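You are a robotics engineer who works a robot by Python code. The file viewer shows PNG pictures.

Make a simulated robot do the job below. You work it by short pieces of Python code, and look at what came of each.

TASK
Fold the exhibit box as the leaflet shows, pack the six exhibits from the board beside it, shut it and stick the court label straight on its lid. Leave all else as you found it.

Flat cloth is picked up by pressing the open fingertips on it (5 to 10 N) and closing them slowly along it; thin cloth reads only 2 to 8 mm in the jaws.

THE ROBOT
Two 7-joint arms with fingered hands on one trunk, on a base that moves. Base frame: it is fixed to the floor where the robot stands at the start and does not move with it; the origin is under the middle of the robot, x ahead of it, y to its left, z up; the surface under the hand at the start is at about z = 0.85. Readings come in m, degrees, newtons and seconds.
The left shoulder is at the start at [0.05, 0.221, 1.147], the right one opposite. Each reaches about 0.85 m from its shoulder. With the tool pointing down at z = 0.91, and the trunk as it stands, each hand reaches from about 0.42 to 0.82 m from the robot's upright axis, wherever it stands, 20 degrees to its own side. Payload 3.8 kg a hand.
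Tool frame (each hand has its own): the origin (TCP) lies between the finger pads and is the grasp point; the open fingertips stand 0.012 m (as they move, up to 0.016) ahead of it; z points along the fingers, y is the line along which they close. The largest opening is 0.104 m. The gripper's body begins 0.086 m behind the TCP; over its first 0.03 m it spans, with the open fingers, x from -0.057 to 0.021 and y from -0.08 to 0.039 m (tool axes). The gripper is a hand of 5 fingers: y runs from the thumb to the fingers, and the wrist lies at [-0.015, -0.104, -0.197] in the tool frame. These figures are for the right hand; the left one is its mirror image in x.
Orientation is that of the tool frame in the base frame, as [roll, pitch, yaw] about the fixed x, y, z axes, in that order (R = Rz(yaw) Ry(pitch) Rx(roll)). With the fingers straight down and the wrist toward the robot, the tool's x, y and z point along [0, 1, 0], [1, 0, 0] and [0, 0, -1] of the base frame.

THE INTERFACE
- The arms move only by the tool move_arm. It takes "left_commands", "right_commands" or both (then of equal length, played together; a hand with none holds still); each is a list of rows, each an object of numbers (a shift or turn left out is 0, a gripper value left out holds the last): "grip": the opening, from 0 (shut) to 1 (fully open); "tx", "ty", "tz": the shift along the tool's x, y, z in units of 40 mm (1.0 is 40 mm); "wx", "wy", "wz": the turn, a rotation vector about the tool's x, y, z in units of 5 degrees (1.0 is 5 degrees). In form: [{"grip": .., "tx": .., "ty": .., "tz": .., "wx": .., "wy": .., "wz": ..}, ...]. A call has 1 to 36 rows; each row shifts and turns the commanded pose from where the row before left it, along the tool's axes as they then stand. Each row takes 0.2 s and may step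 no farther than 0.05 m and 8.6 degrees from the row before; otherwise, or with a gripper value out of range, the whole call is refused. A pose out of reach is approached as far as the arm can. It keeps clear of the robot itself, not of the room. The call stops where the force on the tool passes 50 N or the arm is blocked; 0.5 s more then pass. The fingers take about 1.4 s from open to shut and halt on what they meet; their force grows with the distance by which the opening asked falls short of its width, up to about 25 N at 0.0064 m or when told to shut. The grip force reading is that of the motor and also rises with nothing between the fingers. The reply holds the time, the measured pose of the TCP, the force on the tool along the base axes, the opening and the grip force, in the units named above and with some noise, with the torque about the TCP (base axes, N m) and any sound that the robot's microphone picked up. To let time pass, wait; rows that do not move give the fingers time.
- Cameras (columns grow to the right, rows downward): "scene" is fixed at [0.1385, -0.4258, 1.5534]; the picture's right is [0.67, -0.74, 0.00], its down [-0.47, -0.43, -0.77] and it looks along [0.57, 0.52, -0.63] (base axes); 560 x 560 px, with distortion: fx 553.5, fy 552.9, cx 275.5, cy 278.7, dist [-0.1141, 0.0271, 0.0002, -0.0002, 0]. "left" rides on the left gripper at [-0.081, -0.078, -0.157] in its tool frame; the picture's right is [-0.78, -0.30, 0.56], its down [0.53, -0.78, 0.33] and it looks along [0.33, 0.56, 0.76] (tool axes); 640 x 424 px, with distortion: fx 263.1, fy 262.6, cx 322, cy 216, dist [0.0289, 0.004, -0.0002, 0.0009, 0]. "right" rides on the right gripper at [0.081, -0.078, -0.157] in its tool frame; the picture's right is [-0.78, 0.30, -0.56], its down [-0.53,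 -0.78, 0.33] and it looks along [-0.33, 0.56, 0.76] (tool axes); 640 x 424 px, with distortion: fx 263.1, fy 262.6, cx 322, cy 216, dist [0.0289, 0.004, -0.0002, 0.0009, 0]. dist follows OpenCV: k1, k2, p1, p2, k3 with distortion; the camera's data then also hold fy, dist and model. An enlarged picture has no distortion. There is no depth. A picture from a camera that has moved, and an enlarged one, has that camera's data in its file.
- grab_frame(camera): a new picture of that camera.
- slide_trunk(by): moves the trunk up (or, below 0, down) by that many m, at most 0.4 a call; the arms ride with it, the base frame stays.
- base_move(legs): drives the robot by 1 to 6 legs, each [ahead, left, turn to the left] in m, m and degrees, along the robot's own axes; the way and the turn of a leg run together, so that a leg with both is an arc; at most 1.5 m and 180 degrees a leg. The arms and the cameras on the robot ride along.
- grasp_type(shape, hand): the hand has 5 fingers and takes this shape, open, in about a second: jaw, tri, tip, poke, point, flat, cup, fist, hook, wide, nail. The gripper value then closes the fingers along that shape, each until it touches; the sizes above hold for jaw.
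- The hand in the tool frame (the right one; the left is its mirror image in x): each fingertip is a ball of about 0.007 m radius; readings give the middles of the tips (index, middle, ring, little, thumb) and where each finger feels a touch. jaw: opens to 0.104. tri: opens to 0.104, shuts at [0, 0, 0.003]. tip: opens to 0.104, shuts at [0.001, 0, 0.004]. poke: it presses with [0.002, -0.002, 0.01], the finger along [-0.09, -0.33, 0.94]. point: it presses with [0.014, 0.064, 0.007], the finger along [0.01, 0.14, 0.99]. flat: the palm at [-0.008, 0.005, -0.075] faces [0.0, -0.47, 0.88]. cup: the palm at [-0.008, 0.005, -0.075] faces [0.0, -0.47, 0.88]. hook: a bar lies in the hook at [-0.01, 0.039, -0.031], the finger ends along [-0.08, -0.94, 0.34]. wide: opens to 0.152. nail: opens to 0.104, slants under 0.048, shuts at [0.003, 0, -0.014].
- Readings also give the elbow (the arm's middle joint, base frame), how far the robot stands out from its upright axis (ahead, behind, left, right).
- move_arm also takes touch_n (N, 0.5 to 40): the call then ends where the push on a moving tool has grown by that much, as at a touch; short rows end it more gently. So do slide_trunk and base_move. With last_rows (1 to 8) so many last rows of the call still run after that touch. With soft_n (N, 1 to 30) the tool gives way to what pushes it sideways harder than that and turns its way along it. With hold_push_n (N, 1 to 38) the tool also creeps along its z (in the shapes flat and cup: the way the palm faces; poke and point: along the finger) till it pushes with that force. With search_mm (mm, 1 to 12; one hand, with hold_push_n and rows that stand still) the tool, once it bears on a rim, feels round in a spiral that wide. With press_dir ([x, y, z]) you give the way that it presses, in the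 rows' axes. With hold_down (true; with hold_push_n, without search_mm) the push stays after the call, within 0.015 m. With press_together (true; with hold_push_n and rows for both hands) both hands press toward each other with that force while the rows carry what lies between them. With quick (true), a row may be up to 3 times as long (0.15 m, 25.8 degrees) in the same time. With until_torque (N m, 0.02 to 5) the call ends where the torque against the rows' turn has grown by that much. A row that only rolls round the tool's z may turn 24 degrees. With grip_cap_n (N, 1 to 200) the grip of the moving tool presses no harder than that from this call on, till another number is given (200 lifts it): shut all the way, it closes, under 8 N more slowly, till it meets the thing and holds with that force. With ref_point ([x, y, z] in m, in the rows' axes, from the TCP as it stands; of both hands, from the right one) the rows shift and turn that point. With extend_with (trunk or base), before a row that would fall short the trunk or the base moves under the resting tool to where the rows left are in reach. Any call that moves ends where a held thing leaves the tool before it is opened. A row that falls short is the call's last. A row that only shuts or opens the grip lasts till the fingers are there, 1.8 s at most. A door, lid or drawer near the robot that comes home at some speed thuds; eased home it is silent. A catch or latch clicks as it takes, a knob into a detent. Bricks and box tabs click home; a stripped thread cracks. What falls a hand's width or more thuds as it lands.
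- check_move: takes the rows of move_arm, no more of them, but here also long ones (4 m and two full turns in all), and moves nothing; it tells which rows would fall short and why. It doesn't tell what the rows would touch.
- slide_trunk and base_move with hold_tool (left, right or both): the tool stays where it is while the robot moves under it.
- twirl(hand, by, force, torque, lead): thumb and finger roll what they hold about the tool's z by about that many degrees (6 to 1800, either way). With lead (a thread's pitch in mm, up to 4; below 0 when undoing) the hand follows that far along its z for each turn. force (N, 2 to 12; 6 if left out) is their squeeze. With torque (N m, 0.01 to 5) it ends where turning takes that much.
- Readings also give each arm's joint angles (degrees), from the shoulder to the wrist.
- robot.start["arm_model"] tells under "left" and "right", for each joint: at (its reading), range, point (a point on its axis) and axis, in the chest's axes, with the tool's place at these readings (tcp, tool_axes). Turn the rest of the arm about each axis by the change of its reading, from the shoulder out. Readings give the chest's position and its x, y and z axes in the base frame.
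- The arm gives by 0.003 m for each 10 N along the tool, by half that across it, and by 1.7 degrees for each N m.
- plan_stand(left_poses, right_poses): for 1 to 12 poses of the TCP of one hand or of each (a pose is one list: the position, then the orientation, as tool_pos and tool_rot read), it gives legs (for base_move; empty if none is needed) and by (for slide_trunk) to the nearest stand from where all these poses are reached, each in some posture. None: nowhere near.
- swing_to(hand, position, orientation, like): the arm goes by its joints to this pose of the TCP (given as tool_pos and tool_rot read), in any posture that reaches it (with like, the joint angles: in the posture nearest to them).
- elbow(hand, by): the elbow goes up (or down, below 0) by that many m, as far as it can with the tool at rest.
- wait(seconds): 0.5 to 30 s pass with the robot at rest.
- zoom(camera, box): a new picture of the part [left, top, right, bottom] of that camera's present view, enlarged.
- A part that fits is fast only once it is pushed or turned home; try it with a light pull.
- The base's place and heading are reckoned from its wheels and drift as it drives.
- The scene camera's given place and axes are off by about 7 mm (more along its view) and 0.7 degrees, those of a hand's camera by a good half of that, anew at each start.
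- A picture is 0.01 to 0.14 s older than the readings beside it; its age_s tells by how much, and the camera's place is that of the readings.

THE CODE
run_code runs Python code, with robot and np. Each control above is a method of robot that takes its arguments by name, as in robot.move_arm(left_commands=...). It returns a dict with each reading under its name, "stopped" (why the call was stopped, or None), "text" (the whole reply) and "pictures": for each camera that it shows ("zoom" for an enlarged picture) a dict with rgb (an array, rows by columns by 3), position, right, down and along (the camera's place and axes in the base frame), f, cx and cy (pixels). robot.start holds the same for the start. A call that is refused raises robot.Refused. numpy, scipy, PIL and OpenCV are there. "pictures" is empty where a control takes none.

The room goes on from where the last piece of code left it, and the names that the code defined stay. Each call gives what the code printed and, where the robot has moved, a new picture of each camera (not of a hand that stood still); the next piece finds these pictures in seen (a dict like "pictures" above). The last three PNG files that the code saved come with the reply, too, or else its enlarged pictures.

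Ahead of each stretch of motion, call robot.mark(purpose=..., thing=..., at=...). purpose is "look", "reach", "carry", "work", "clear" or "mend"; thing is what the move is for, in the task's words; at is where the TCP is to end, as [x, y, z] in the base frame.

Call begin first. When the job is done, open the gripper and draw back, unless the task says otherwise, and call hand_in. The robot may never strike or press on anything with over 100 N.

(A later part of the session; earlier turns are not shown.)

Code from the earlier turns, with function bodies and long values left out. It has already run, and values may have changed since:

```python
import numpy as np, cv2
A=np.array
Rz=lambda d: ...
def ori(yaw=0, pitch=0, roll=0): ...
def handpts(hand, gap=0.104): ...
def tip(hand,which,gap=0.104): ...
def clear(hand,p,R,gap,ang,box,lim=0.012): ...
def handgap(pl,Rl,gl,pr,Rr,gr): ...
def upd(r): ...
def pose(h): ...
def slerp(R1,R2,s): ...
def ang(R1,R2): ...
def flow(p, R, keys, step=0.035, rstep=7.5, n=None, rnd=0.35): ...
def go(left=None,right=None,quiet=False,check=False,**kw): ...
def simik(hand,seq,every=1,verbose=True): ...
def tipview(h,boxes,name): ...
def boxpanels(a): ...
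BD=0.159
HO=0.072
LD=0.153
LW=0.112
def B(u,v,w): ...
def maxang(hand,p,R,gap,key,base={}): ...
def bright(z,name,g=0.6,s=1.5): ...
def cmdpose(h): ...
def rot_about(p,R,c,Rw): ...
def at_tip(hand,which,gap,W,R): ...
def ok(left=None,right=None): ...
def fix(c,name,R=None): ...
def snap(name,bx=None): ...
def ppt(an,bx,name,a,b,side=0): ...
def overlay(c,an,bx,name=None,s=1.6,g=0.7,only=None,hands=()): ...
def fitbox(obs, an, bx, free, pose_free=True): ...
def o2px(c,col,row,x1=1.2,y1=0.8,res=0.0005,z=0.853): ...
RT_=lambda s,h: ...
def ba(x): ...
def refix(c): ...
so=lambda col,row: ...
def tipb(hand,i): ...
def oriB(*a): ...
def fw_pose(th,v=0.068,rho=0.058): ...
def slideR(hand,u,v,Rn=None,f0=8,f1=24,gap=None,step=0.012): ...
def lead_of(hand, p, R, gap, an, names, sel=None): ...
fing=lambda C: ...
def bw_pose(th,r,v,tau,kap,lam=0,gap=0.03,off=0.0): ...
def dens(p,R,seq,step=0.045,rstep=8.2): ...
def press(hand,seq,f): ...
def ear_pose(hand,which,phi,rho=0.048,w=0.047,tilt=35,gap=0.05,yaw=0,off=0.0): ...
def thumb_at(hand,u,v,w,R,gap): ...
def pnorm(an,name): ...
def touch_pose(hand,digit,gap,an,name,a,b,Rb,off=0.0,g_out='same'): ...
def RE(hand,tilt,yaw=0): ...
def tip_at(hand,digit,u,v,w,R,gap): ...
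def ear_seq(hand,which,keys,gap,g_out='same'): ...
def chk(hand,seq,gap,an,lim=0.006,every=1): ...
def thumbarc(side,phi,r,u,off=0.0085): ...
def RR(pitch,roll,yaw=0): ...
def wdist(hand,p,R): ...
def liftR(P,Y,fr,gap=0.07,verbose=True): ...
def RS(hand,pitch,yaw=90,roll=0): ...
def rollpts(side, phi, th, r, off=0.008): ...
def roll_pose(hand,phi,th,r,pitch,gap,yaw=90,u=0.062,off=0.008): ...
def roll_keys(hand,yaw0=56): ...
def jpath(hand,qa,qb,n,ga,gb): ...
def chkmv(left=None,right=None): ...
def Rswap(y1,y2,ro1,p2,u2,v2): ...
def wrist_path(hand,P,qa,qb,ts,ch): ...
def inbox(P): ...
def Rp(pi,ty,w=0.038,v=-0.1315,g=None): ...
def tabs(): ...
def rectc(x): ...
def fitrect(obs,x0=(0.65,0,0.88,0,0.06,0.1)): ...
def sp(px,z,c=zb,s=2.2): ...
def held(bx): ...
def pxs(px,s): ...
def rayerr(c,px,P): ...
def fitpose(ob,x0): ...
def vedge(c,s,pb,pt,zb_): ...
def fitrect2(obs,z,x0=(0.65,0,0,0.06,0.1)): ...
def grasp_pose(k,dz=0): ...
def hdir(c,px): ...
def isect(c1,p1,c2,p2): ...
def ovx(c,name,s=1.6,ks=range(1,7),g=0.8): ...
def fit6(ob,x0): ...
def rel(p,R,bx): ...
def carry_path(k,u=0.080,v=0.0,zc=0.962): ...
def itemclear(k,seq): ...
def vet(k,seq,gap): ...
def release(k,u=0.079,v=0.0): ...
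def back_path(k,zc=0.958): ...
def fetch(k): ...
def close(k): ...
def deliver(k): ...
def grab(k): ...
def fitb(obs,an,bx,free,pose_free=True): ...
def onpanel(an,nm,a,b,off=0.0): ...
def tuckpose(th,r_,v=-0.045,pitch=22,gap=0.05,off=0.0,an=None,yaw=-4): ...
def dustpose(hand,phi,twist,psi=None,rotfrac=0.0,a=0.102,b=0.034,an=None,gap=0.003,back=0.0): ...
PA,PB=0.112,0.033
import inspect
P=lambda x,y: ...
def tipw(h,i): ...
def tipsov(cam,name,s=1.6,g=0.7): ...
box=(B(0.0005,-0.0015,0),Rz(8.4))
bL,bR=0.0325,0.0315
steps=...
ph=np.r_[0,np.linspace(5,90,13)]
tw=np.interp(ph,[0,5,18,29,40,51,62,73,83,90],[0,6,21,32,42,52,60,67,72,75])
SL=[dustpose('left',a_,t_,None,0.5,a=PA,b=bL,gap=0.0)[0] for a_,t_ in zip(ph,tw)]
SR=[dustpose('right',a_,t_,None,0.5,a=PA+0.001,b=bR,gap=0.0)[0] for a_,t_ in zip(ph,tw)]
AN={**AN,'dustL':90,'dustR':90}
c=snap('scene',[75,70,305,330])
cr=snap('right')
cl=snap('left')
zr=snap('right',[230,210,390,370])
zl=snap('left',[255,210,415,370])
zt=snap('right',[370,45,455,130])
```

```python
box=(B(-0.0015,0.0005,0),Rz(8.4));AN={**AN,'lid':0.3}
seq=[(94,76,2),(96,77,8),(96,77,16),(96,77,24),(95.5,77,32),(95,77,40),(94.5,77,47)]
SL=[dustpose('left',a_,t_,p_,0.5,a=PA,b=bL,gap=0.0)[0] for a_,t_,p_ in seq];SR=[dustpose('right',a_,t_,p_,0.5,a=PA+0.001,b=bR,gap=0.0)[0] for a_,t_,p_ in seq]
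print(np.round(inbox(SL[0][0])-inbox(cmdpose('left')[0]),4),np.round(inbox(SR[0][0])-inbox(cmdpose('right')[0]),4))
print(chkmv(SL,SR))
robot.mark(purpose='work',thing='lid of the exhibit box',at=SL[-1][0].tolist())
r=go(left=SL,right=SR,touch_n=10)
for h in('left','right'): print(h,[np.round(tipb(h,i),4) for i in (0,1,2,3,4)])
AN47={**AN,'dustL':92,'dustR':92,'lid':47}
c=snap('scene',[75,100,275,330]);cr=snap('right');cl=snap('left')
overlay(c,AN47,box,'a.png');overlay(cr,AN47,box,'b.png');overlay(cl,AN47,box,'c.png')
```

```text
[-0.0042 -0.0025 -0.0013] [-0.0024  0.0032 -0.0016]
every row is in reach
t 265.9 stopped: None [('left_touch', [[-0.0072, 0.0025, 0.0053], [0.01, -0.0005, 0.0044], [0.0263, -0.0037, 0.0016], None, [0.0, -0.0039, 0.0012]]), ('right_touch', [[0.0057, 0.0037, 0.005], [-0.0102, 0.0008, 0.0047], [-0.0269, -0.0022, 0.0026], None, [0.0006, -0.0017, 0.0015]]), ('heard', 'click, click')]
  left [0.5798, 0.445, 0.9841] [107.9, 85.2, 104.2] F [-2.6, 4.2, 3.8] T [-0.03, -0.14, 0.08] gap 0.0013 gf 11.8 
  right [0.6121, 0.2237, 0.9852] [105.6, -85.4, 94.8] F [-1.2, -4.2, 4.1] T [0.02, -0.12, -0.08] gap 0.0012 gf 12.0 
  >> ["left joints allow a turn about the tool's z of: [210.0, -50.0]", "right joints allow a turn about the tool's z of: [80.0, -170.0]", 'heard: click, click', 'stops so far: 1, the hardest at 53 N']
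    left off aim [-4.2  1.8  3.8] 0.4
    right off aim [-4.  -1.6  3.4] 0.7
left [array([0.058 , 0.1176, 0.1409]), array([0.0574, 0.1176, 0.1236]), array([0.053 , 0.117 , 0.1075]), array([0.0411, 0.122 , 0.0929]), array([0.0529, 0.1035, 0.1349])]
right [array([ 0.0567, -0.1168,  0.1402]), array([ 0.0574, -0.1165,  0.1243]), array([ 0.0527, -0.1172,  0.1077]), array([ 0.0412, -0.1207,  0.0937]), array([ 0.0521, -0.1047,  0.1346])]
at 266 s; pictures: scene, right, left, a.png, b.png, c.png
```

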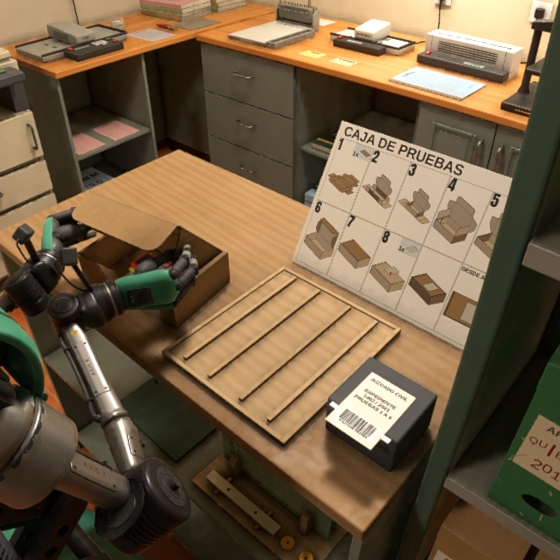

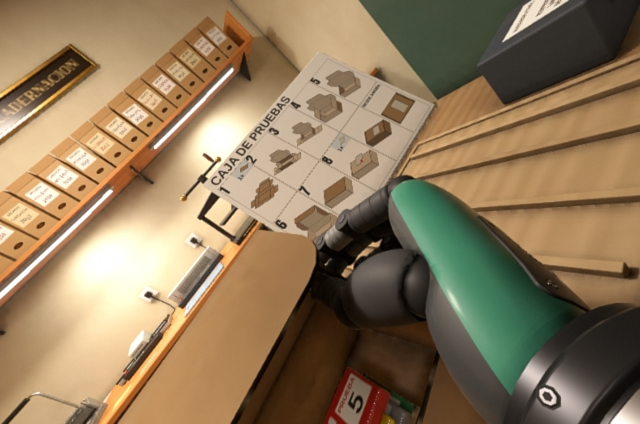

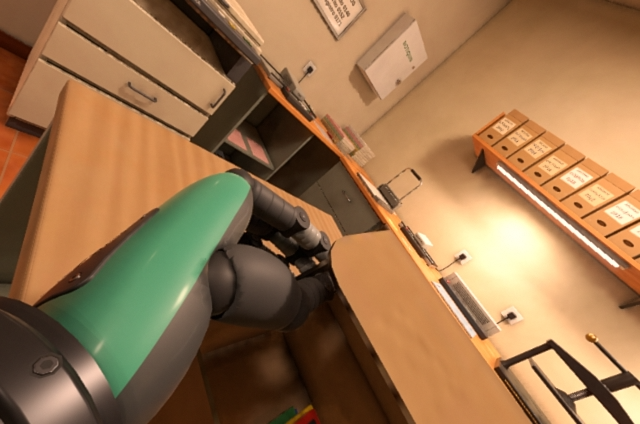

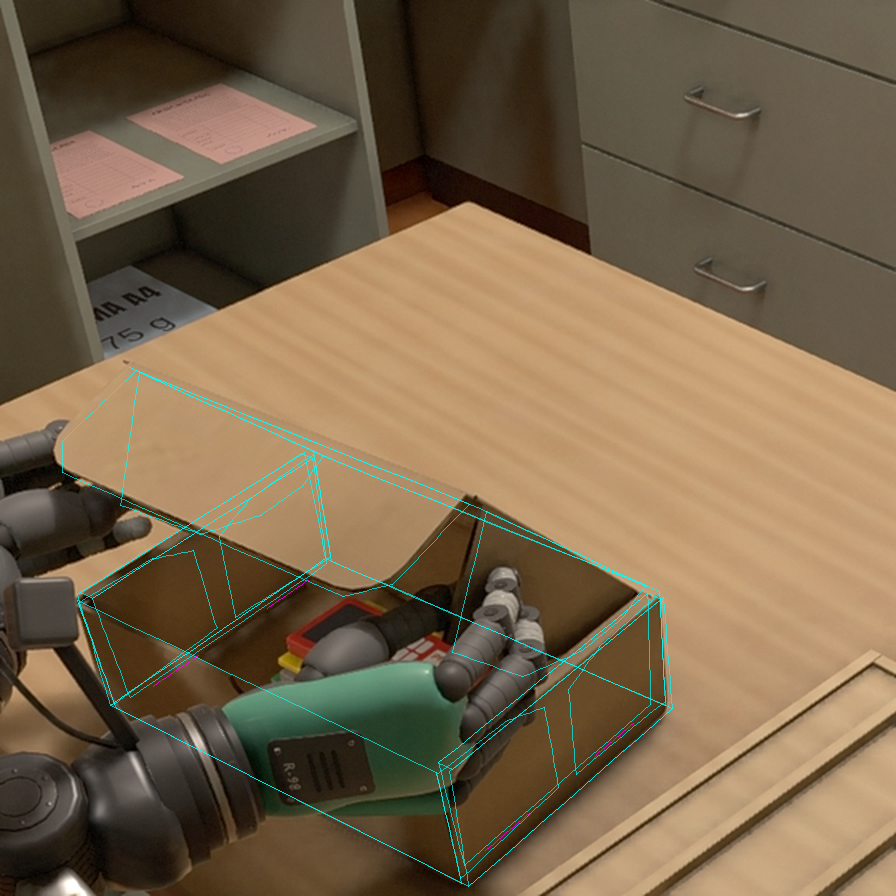

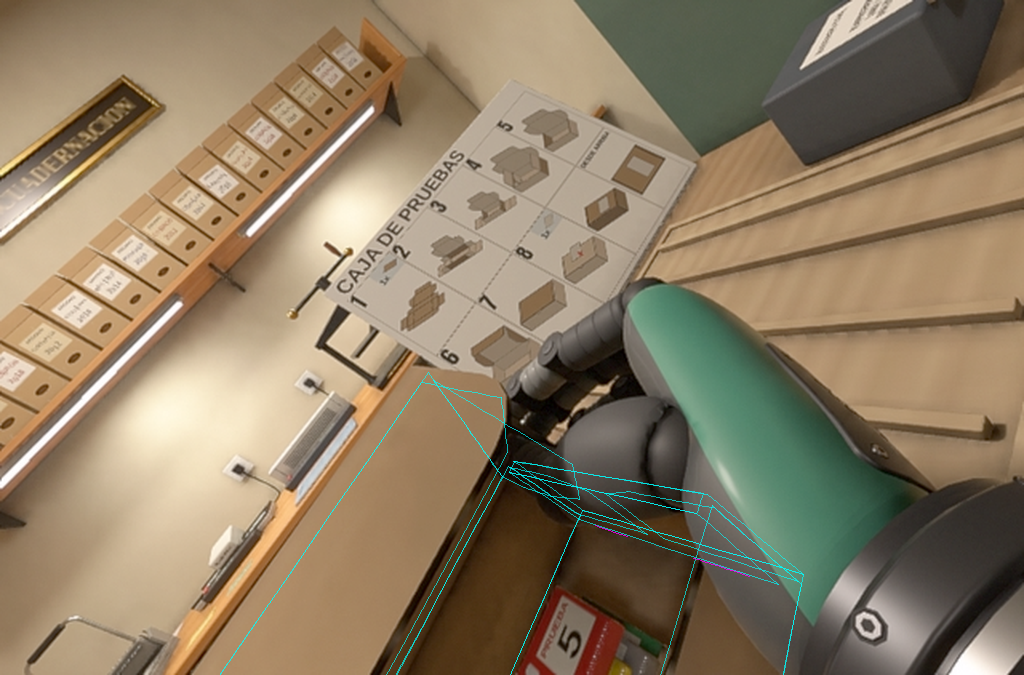

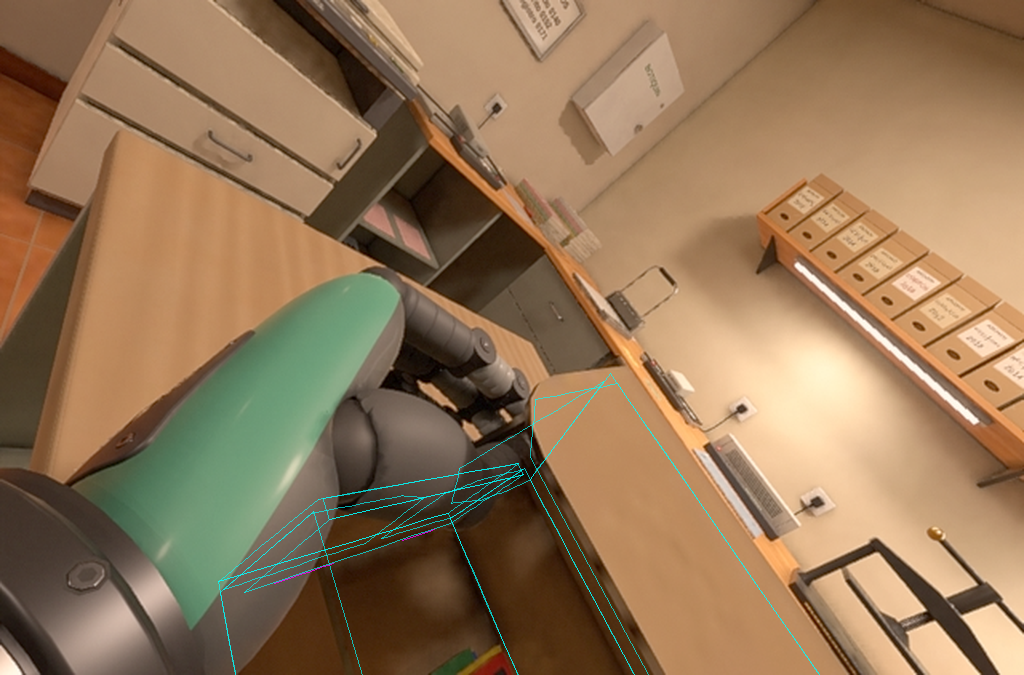

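```python
z1=snap('scene',[165,215,250,300]);z2=snap('scene',[60,195,150,285]);z3=snap('left',[180,250,420,424])
bright(z1,'a.png',0.55,1.6);bright(z2,'b.png',0.55,1.6);bright(z3,'c.png',0.45,1.6)
```

```text
at 266 s; pictures: a.png, b.png, c.png
```

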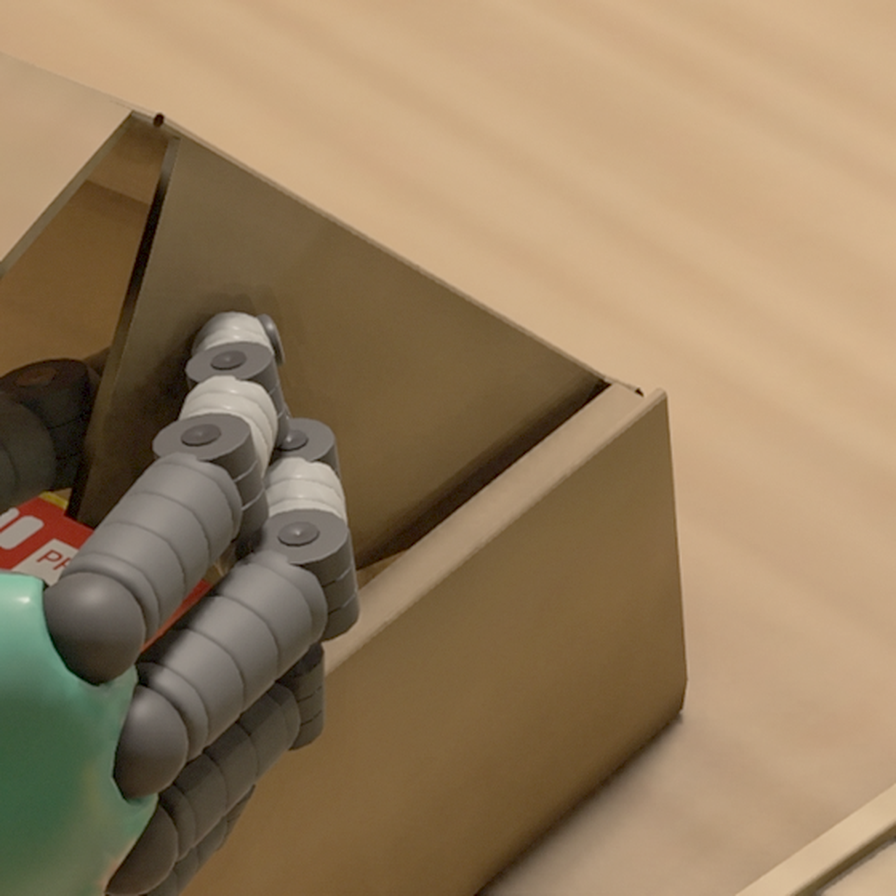

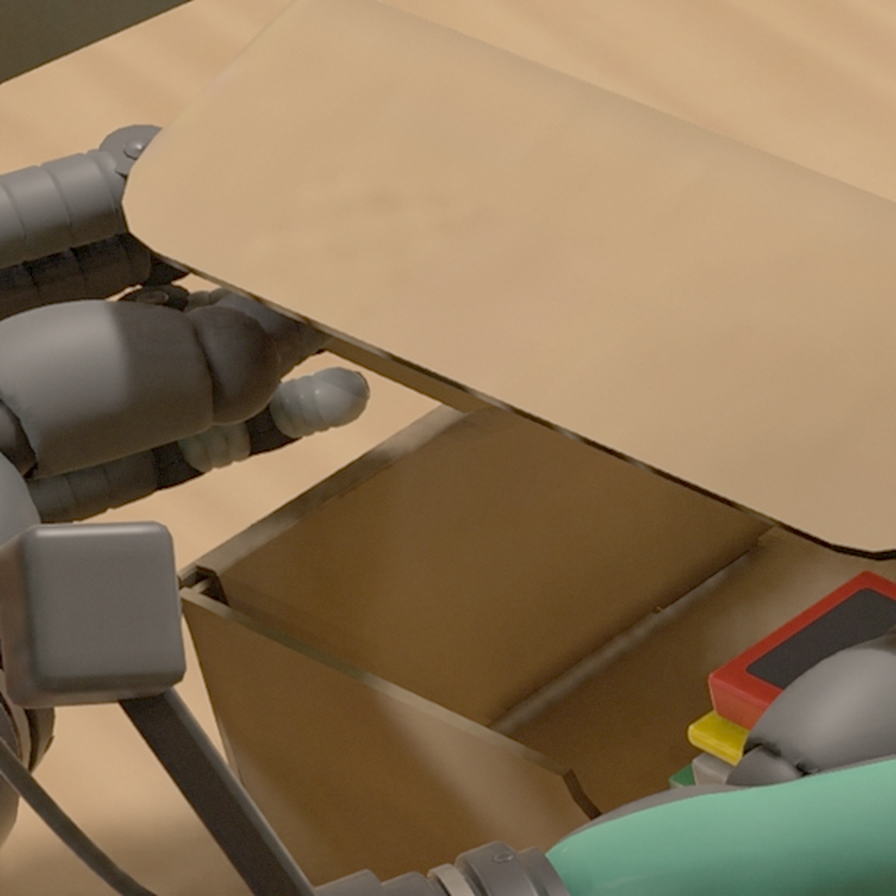

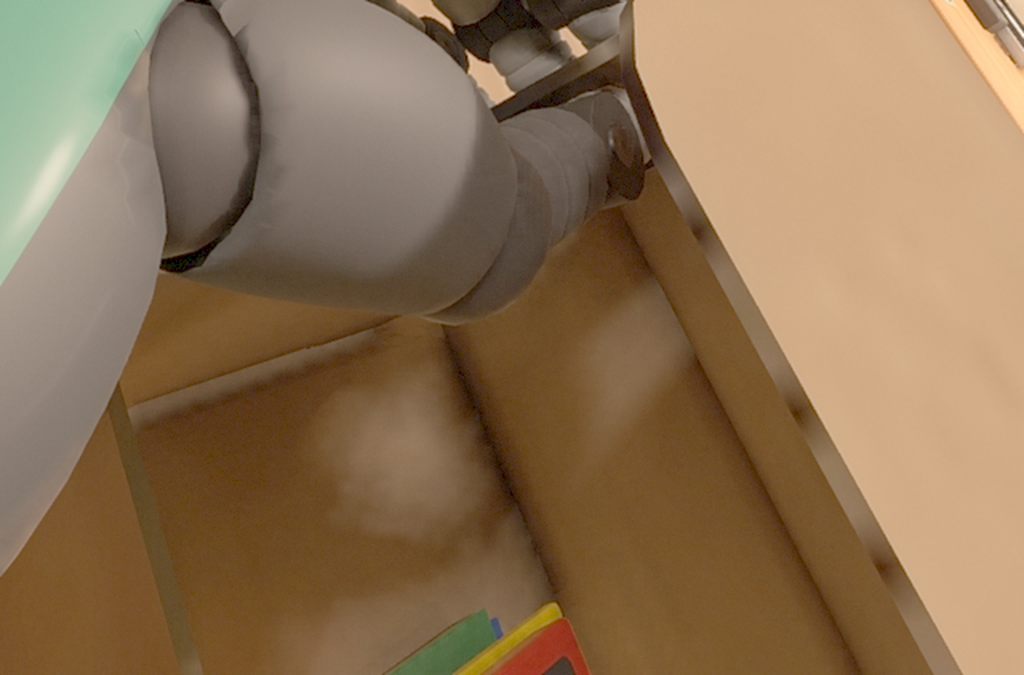

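```python
obs=[(z1,P(684,712),'sideR',BD,0,-1),(z1,P(666,392),'sideR',BD,HO+0.002,-1),(z1,P(160,120),'lid',-LW,LD,0),(z2,P(180,572),'sideL',0,HO+0.002,-1),(c,P(126,362),'lid',LW,LD,0),(c,P(106,700),'sideL',0,0,-1),(z1,P(72,515),'dustR',0.126,0.064,0)]
an2,box2=fitb(obs[:5]+obs[6:],AN47,box,['lid'])
an2['tuck']=59
overlay(c,an2,box2,'a.png')
print(np.round(inbox(box2[0]),4))
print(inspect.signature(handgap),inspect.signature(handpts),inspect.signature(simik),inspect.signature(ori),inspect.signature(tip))
print(tip('left','index',0.07),tip('left','thumb',0.07),tip('left','middle',0.07) if True else '')
print(np.round(ori(0,0),2),np.round(ori(0,20),2),np.round(RE('left',30),2))
```

```text
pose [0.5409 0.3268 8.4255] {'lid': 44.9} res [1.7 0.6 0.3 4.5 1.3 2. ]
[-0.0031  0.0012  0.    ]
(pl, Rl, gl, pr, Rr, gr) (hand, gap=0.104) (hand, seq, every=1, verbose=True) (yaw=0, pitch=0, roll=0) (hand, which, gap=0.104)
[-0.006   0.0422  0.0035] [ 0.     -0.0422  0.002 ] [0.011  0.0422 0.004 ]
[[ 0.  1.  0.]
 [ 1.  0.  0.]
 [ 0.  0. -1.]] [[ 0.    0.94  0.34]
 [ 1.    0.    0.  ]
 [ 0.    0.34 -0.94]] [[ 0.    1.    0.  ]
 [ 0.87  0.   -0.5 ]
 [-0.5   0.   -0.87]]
at 266 s; pictures: a.png
```

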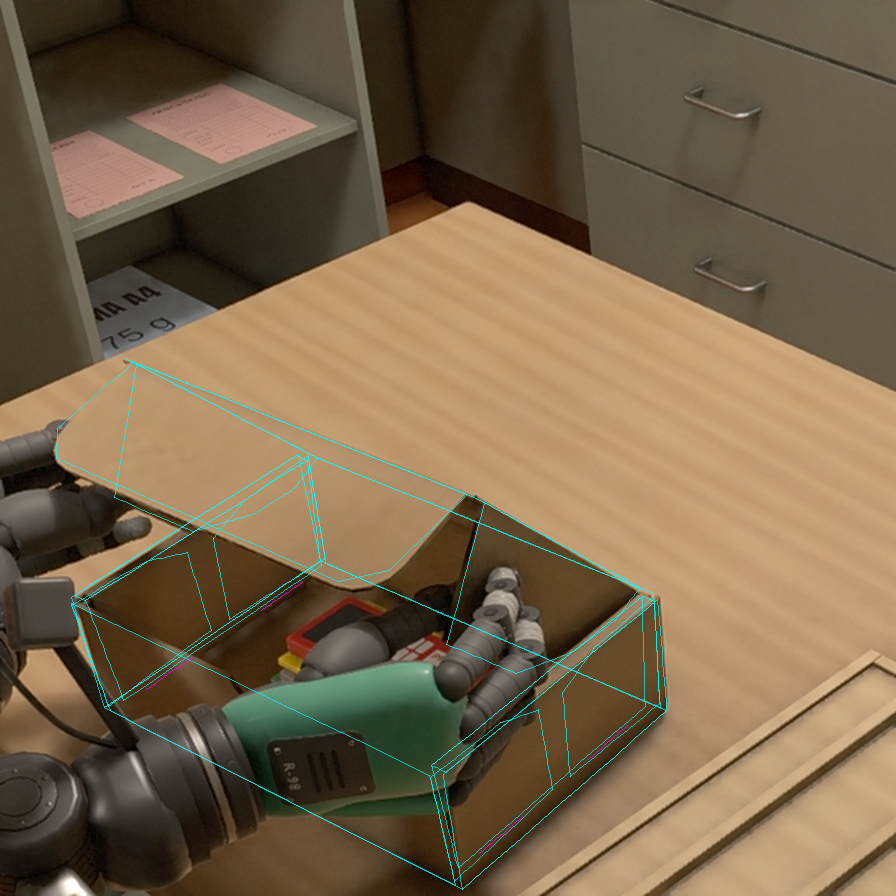

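```python
box=(B(-0.004,0,0),Rz(8.4));AN={**AN47,'lid':45,'tuck':60,'dustL':89,'dustR':92}
def corner(psi,th,r_=0.043,s_=0.038,v=0.04,offT=0.0,offF=0.0,sq=0.0,an=None,yaw=0):
    an={**(an or AN),'lid':psi,'tuck':th}
    t=inbox(onpanel(an,'tuck',v,r_,-(0.0085+offT)));f=inbox(onpanel(an,'lid',v,LD-s_,-(0.0085+offF)))
    D=np.linalg.norm(f-t);y=(f-t)/D;pitch=np.degrees(np.arctan2(y[2],y[0]));Rb=ori(yaw,pitch)
    return (B(*((t+f)/2-Rb@A([0,0,0.003]))),box[1]@Rb,D-0.0144-sq),an,pitch
for psi,th in((45,60),(47,80),(50,101),(69,101)):
    w,an,pt=corner(psi,th);print(psi,th,np.round(inbox(w[0]),4),round(w[2],4),round(pt,1),round(wdist('left',w[0],w[1]),3),clear('left',*w,an,box,0.008))
pl,Rl=cmdpose('left');print(np.round(inbox(pl),4),np.round(box[1].T@Rl,2))
wc,_,pt=corner(45,60,offT=0.006,offF=0.004)
Rb0=box[1].T@Rl
def Lpath(p1,p2,p3,f1,f2,f3):
    return [(B(*p1),slerp(Rl,wc[1],f1),0.024),(B(*p2),slerp(Rl,wc[1],f2),0.03),(B(*p3),slerp(Rl,wc[1],f3),0.05),(wc[0]+A([0,0.01,0.03]),wc[1],wc[2]),(wc[0],wc[1],wc[2])]
keys=Lpath((0.02,0.114,0.138),(-0.005,0.16,0.155),(0.01,0.15,0.215),0.03,0.25,0.6)
SLb=flow(pl,Rl,keys)
pr,Rr=pose('right')
for w in SLb: print(np.round(inbox(w[0]),3),w[2],round(wdist('left',w[0],w[1]),3),clear('left',w[0],w[1],w[2],AN,box,0.008),handgap(w[0],w[1],w[2],pr,Rr,0.003))
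print(chkmv(SLb))
```

```text
45 60 [0.0521 0.04   0.1771] 0.0643 -15.2 0.425 {'lid': (-1, (11, 39, 4)), 'tuck': (0, (0, -39, 2))}
47 80 [0.0499 0.04   0.1659] 0.0586 -2.5 0.375 {'lid': (-1, (11, 37, 4)), 'tuck': (0, (0, -37, 2))}
50 101 [0.0495 0.04   0.1535] 0.0504 11.9 0.327 {'lid': (-1, (11, 32, 4)), 'tuck': (0, (0, -32, 2))}
69 101 [0.0297 0.04   0.1127] 0.0504 30.9 0.277 {'lid': (-1, (11, 32, 4)), 'tuck': (0, (0, -32, 2))}
[0.0576 0.1115 0.1334] [[-0.01  0.21  0.98]
 [ 0.08  0.97 -0.21]
 [-1.    0.08 -0.03]]
[0.025 0.114 0.138] 0.024 0.296 {} 0.036034945360010236
[0.014 0.125 0.142] 0.03 0.264 {} 0.06716006401178509
[0.007 0.138 0.147] 0.03 0.235 {} 0.09604762949908077
[0.001 0.15  0.152] 0.03 0.211 {} 0.12345756437781183
[-0.002  0.157  0.159] 0.05 0.194 {} 0.14556235958346714
[-0.002  0.158  0.168] 0.05 0.187 {} 0.1604616828162266
[0.001 0.156 0.179] 0.05 0.188 {} 0.16820790483786824
[0.004 0.154 0.189] 0.05 0.197 {} 0.17659818981644881
[0.006 0.153 0.199] 0.05 0.212 {} 0.18543051022232995
[0.009 0.148 0.208] 0.05 0.232 {} 0.1876183396823733
[0.014 0.14  0.213] 0.06925158279458146 0.256 {} 0.17595872571318552
[0.02  0.127 0.214] 0.06925158279458146 0.282 {} 0.16955624516625004
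[0.027 0.112 0.214] 0.06925158279458146 0.311 {} 0.16224813205937655
[0.034 0.097 0.213] 0.06925158279458146 0.341 {} 0.15580288280845034
[0.04  0.081 0.212] 0.06925158279458146 0.371 {} 0.1503566884495789
[0.047 0.066 0.212] 0.06925158279458146 0.403 {} 0.14605936171287312
[0.054 0.051 0.21 ] 0.06925158279458146 0.433 {} 0.14273844901010954
[0.053 0.04  0.181] 0.06925158279458146 0.431 {'lid': (3, (11, 42, 4)), 'tuck': (6, (0, -42, 2))} 0.12865843198704732
left hand would fall short: row 2, 3, 4, 5, 6, 7, 8, 9, 10, 11, 12, 13, 14, 15, 16, 17 (row 2: joint 4 at its end (1 is at the shoulder); short by 0.009 m and 3.0 degrees; another posture of the arm reaches the last pose; with extend_with the robot looks for a place from which the rows are in reach)
at 266 s; pictures: scene
```

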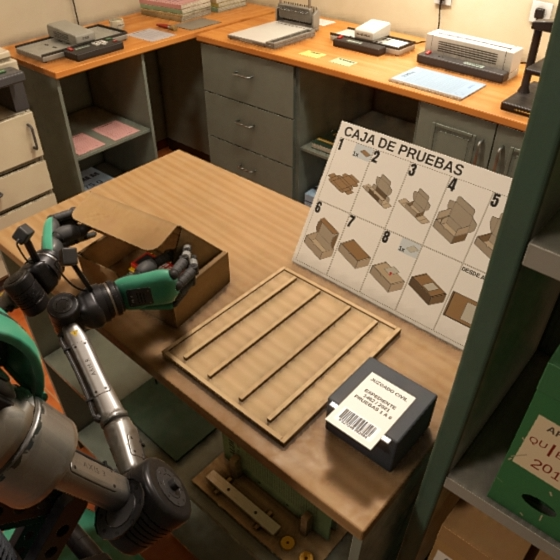

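```python
p0={h:pose(h) for h in('left','right')}
robot.mark(purpose='reach',thing='lid of the exhibit box',at=pose('left')[0].tolist())
r=robot.base_move(legs=[[-0.12,0,0]],hold_tool='both');upd(r);print(r['text'][:1500])
for h in('left','right'): print(h,np.round(pose(h)[0]-p0[h][0],4),np.round(cmdpose(h)[0]-pose(h)[0],4))
c=snap('scene',[75,100,275,330]);overlay(c,AN,box,'a.png')
```

```text
time_s: 268.9
left_tool_pos: [0.5822, 0.4464, 0.9833]
left_tool_rot: [111.3, 85.2, 107.6]
left_force: [0.4, 2.1, 2.0]
left_ft_torque: [0.02, -0.07, 0.08]
left_finger_gap: 0.0006
left_gripper_force: 12.2
left_shape: jaw
left_fingertips: [[-0.0058, 0.0063, 0.0045], [0.0109, 0.0052, 0.0039], [0.0269, 0.0024, 0.0001], [0.0419, 0.0036, -0.0122], [0.0001, -0.0092, 0.0019]]
left_touch: [[-0.0061, 0.0012, 0.0049], [0.0103, 0.0004, 0.0049], [0.0265, -0.0029, 0.0021], -, [0.0011, -0.0031, 0.001]]
left_joint angles: [17.4, 17.8, -30.9, 113.3, -62.5, -71.3, 153.6]
left_elbow: [0.1199, 0.5376, 0.8736]
right_tool_pos: [0.6153, 0.2249, 0.9822]
right_tool_rot: [108.9, -85.1, 91.7]
right_force: [0.8, -3.3, -0.6]
right_ft_torque: [0.06, -0.03, -0.08]
right_finger_gap: 0.0015
right_gripper_force: 11.7
right_shape: jaw
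right_fingertips: [[0.006, 0.0067, 0.0046], [-0.0113, 0.0054, 0.0042], [-0.0275, 0.0029, -0.0003], [-0.0422, 0.0038, -0.0119], [0.0003, -0.0065, 0.0016]]
right_touch: [[0.0061, 0.0026, 0.0045], [-0.0094, 0.0009, 0.0049], [-0.0271, -0.0023, 0.002], -, [-0.0006, -0.0011, 0.0015]]
right_joint angles: [41.6, 14.4, -59.1, 98.2, -52.2, -78.4, 162.7]
right_elbow: [0.2257, -0.0235, 0.9149]
trunk travel left (down, up): [-0.227, 0.23]
robot x, y, heading: [0.0027, 0.2416, 0.6]
stands out: [0.63, 0.39, 0.363, 0.359]
chest position: [0.0121, 0.2418, 1.1546]
chest axes: [[0.9903, 0.0072, -0.1387], [-0.0072, 1.0, 0.0003], [0.1387, 0.0007, 0.9903]]
stops so far: 1, the hardest at 53 N
left [ 0.0024  0.0014 -0.0008] [-0.0001 -0.0004 -0.0004]
right [ 0.0032  0.0012 -0.003 ] [-0.0001  0.0006  0.0001]
at 269 s; pictures: scene, a.png
```

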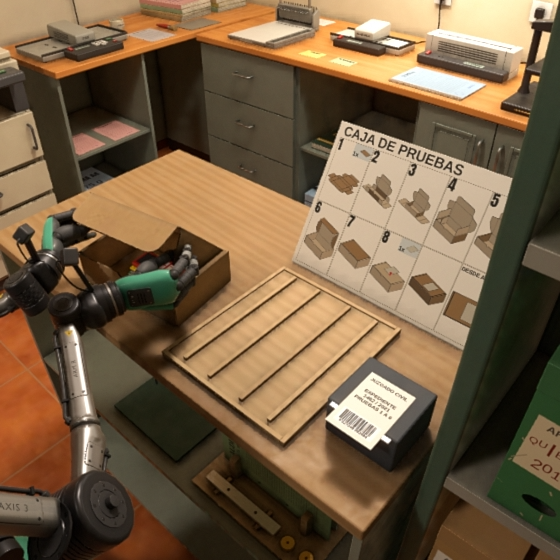

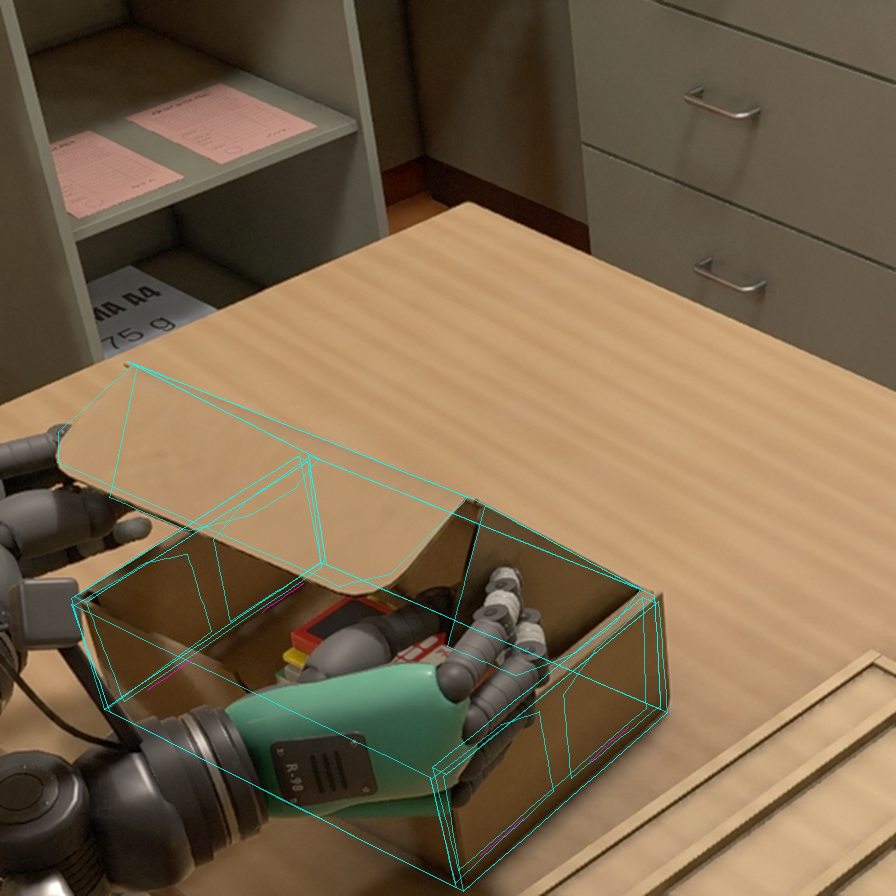

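```python
z1=snap('scene',[165,215,250,300]);z2=snap('scene',[60,195,150,285])
tipsov(z1,'a.png',1.6,0.55);tipsov(z2,'b.png',1.6,0.55)
pl,Rl=cmdpose('left')
box=(B(0.004,0,0),Rz(8.4));AN['lid']=46.5
wc,_,pt=corner(46.5,60,offT=0.006,offF=0.004)
keys=Lpath((0.02,0.114,0.138),(-0.005,0.16,0.155),(0.01,0.15,0.215),0.03,0.25,0.6)
SLb=flow(pl,Rl,keys)
print([round(wdist('left',w[0],w[1]),3) for w in SLb]);print(chkmv(SLb))
```

```text
[np.float64(0.391), np.float64(0.362), np.float64(0.338), np.float64(0.319), np.float64(0.307), np.float64(0.305), np.float64(0.309), np.float64(0.318), np.float64(0.332), np.float64(0.351), np.float64(0.373), np.float64(0.398), np.float64(0.425), np.float64(0.453), np.float64(0.482), np.float64(0.513), np.float64(0.541), np.float64(0.54)]
every row is in reach
at 269 s; pictures: scene, a.png, b.png
```

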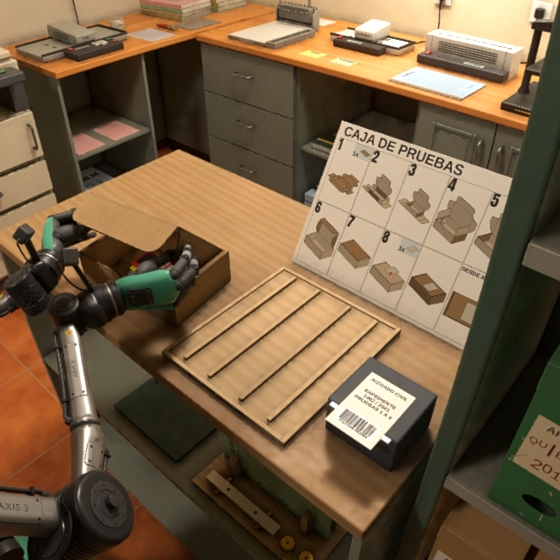

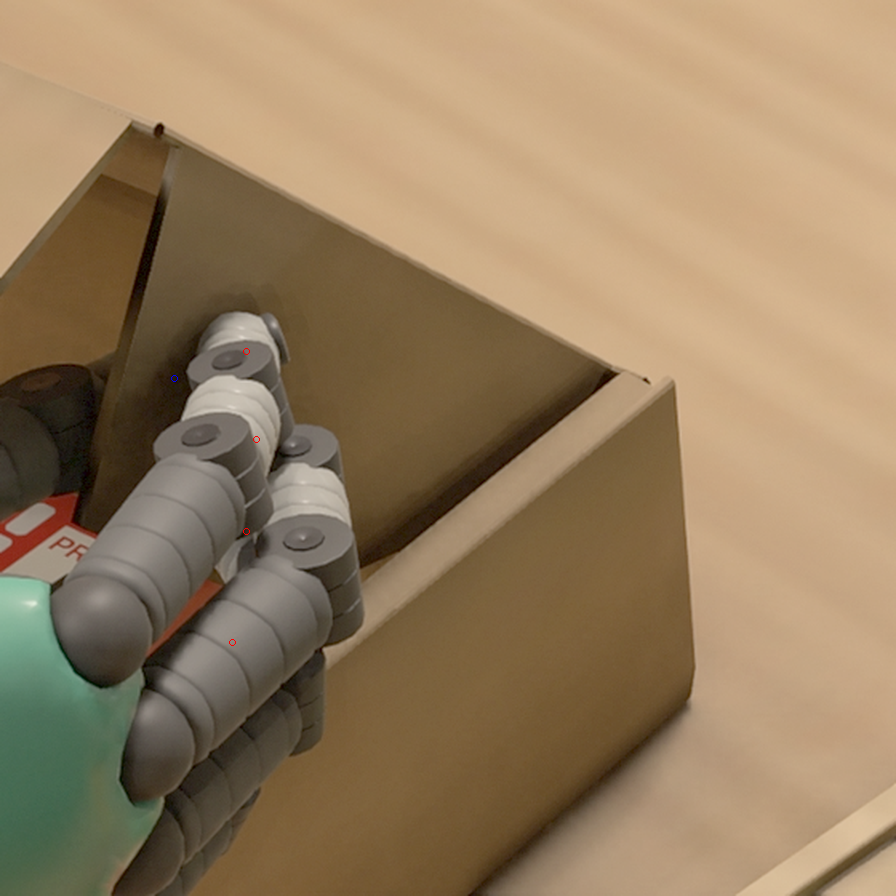

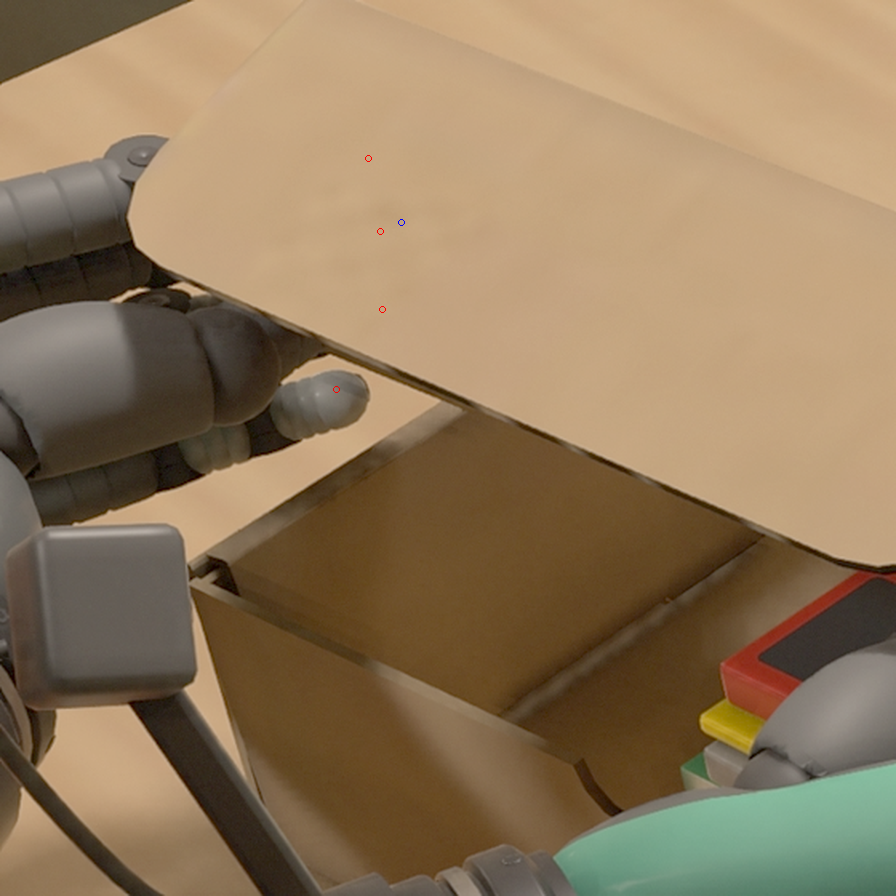

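```python
obs=[(z1,P(692,700),'sideR',BD,0,-1),(z1,P(675,381),'sideR',BD,HO+0.002,-1),(z1,P(160,129),'lid',-LW,LD,0),(z2,P(189,568),'sideL',0,HO+0.002,-1),(z1,P(76,523),'dustR',0.126,0.064,0)]
an2,box2=fitb(obs,AN,box,['lid']);print(np.round(inbox(box2[0]),4))
pl,Rl=cmdpose('left')
robot.mark(purpose='clear',thing='left dust flap',at=pl.tolist())
r=go(left=[(pl,Rl,0.022)],grip_cap_n=25)
print([np.round(tipb('left',i),4) for i in (0,1,2,3,4)])
z2=snap('scene',[60,160,260,340]);overlay(z2,AN,box,'a.png');cl=snap('left',[180,180,460,424]);bright(cl,'b.png',0.5,1.6)
```

```text
pose [0.5437 0.328  8.2806] {'lid': 45.8} res [1.5 1.1 0.5 4.9 1.9]
[-0.0001  0.002   0.    ]
t 270.3 stopped: None [('right_touch', [[0.0065, 0.0029, 0.0056], [-0.0096, 0.0014, 0.0048], [-0.0268, -0.0013, 0.0025], None, [0.0, -0.0022, 0.0005]])]
  left [0.5823, 0.4459, 0.9832] [110.8, 85.1, 107.2] F [-0.3, -0.3, 0.4] T [0.03, -0.01, 0.01] gap 0.0234 gf 0.0 
  right [0.6146, 0.2242, 0.9836] [106.9, -85.2, 93.6] F [0.7, -2.4, 2.9] T [0.03, -0.01, -0.05] gap 0.0015 gf 11.9 
  >> ["left joints allow a turn about the tool's z of: [360.0, -90.0]", 'stops so far: 1, the hardest at 53 N']
    left off aim [ 0.2 -0.1  0.3] 0.1
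[array([0.0636, 0.1294, 0.141 ]), array([0.0623, 0.1323, 0.1239]), array([0.0594, 0.134 , 0.1066]), array([0.0471, 0.1386, 0.0935]), array([0.0544, 0.0937, 0.132 ])]
at 270 s; pictures: scene, left, a.png, b.png
```

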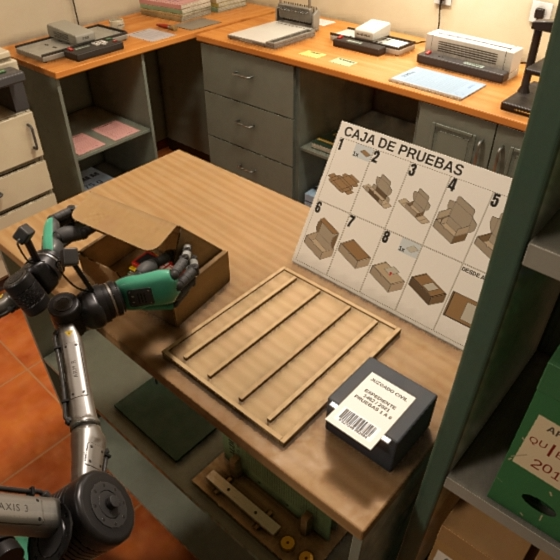

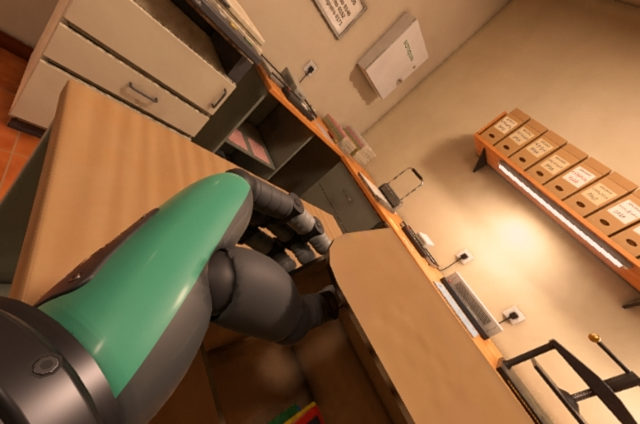

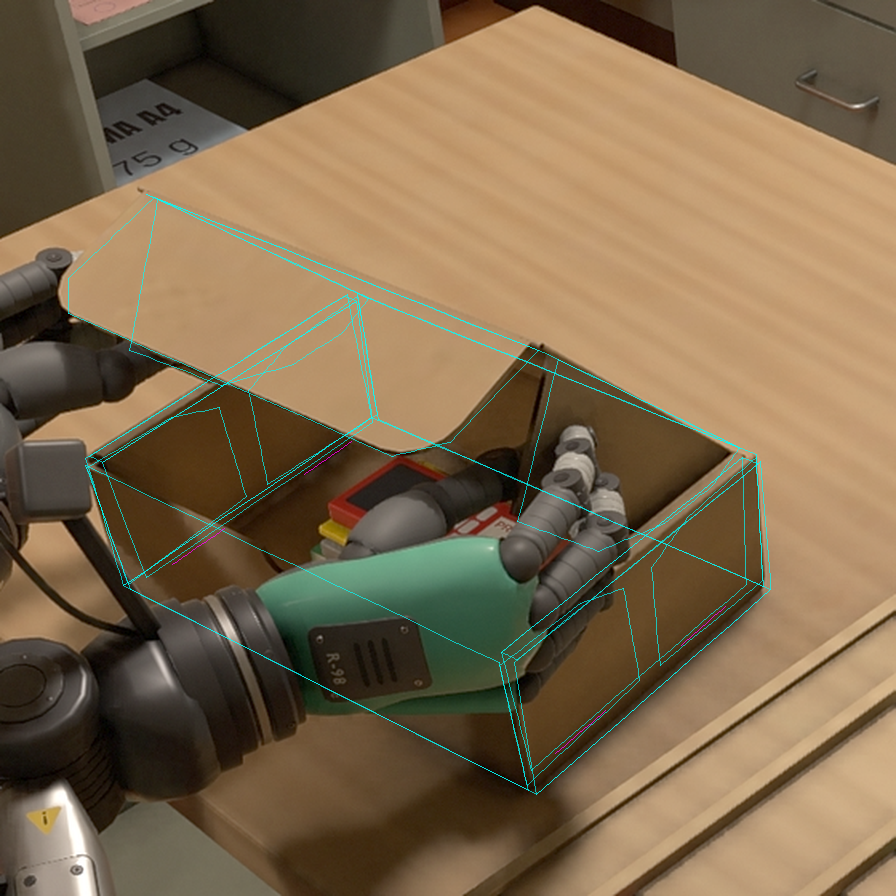

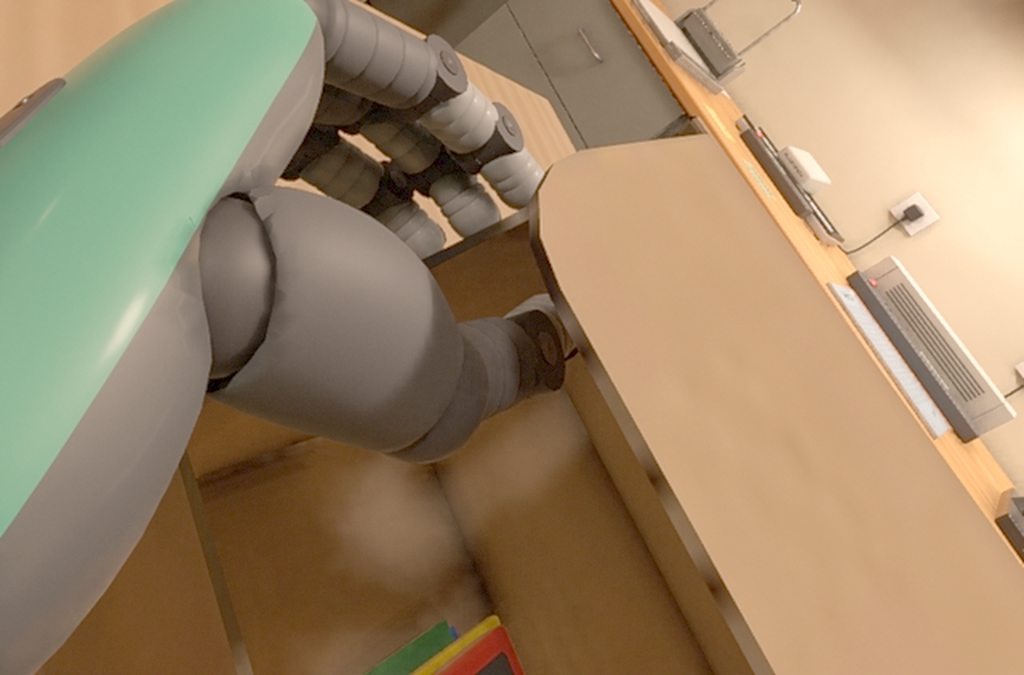

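```python
box=(B(-0.0005,0.0025,0),Rz(8.4));AN['lid']=45.5
pl,Rl=cmdpose('left')
wc,_,pt=corner(45.5,60,offT=0.008,offF=0.008,v=0.035)
keys=[(B(0.016,0.113,0.136),slerp(Rl,wc[1],0.03),0.024),(B(-0.006,0.158,0.153),slerp(Rl,wc[1],0.25),0.03),(B(0.01,0.148,0.212),slerp(Rl,wc[1],0.6),0.05),(wc[0]+A([0,0.012,0.024]),wc[1],wc[2]),(wc[0],wc[1],wc[2])]
SLb=flow(pl,Rl,keys)
pr,Rr=pose('right')
for w in SLb: print(np.round(inbox(w[0]),3),round(w[2],3),clear('left',w[0],w[1],w[2],AN,box,0.010))
print(chkmv(SLb))
```

```text
[0.023 0.113 0.136] 0.024 {}
[0.011 0.123 0.14 ] 0.03 {}
[0.005 0.135 0.144] 0.03 {}
[-0.001  0.147  0.149] 0.03 {}
[-0.003  0.154  0.156] 0.05 {}
[-0.003  0.156  0.165] 0.05 {}
[0.    0.154 0.175] 0.05 {}
[0.003 0.152 0.185] 0.05 {}
[0.006 0.151 0.196] 0.05 {}
[0.009 0.147 0.204] 0.05 {}
[0.014 0.139 0.209] 0.072 {}
[0.02  0.126 0.211] 0.072 {}
[0.026 0.111 0.21 ] 0.072 {}
[0.033 0.096 0.209] 0.072 {}
[0.04  0.081 0.208] 0.072 {}
[0.047 0.065 0.208] 0.072 {}
[0.054 0.05  0.207] 0.072 {}
[0.053 0.035 0.183] 0.072 {'lid': (7, (11, 43, 4)), 'tuck': (8, (0, -43, 2))}
every row is in reach
at 270 s; pictures: scene
```

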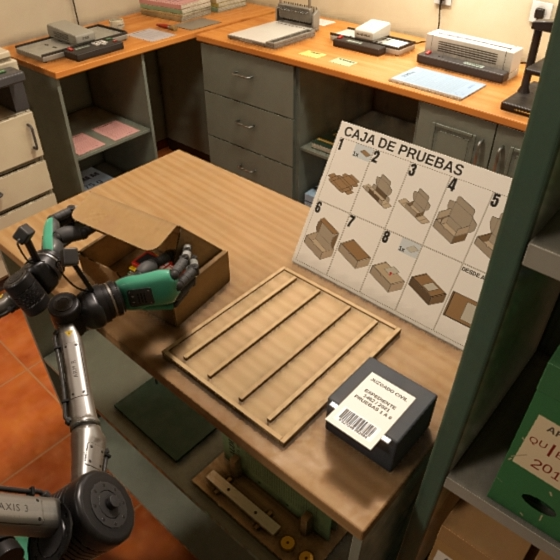

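```python
SLb=SLb[:-1]+[(wc[0]+A([0,0.003,0.010]),wc[1],wc[2]),(wc[0]+A([0,0,0.002]),wc[1],wc[2])]
robot.mark(purpose='reach',thing='lid and tuck flap of the exhibit box',at=wc[0].tolist())
r=go(left=SLb)
print([np.round(tipb('left',i),4) for i in (0,1,2,3,4)])
c=snap('scene',[60,140,260,340]);overlay(c,AN,box,'a.png');cl=snap('left');overlay(cl,AN,box,'b.png');cr=snap('right');overlay(cr,AN,box,'c.png')
```

```text
t 275.1 stopped: None [('right_touch', [[0.0064, 0.0015, 0.0052], [-0.0106, 0.0005, 0.0048], [-0.0272, -0.0017, 0.0018], None, [0.0007, -0.0021, 0.0009]])]
  left [0.5923, 0.372, 1.0346] [-165.3, -0.2, 98.4] F [0.6, -0.3, -0.2] T [-0.03, 0.04, 0.01] gap 0.0701 gf 0.0 
  right [0.6152, 0.2242, 0.9833] [109.1, -85.1, 91.3] F [-0.4, -1.9, 1.6] T [-0.02, 0.01, -0.04] gap 0.0014 gf 11.7 
  >> ["left joints allow a turn about the tool's z of: [100.0, -80.0]", 'stops so far: 1, the hardest at 53 N']
    left off aim [ 1.5  1.1 -0.1] 0.2
[array([0.0956, 0.0297, 0.17  ]), array([0.0953, 0.0468, 0.1701]), array([0.0972, 0.0643, 0.1733]), array([0.1014, 0.0779, 0.1861]), array([0.0116, 0.0358, 0.1932])]
at 275 s; pictures: scene, left, a.png, b.png, c.png
```

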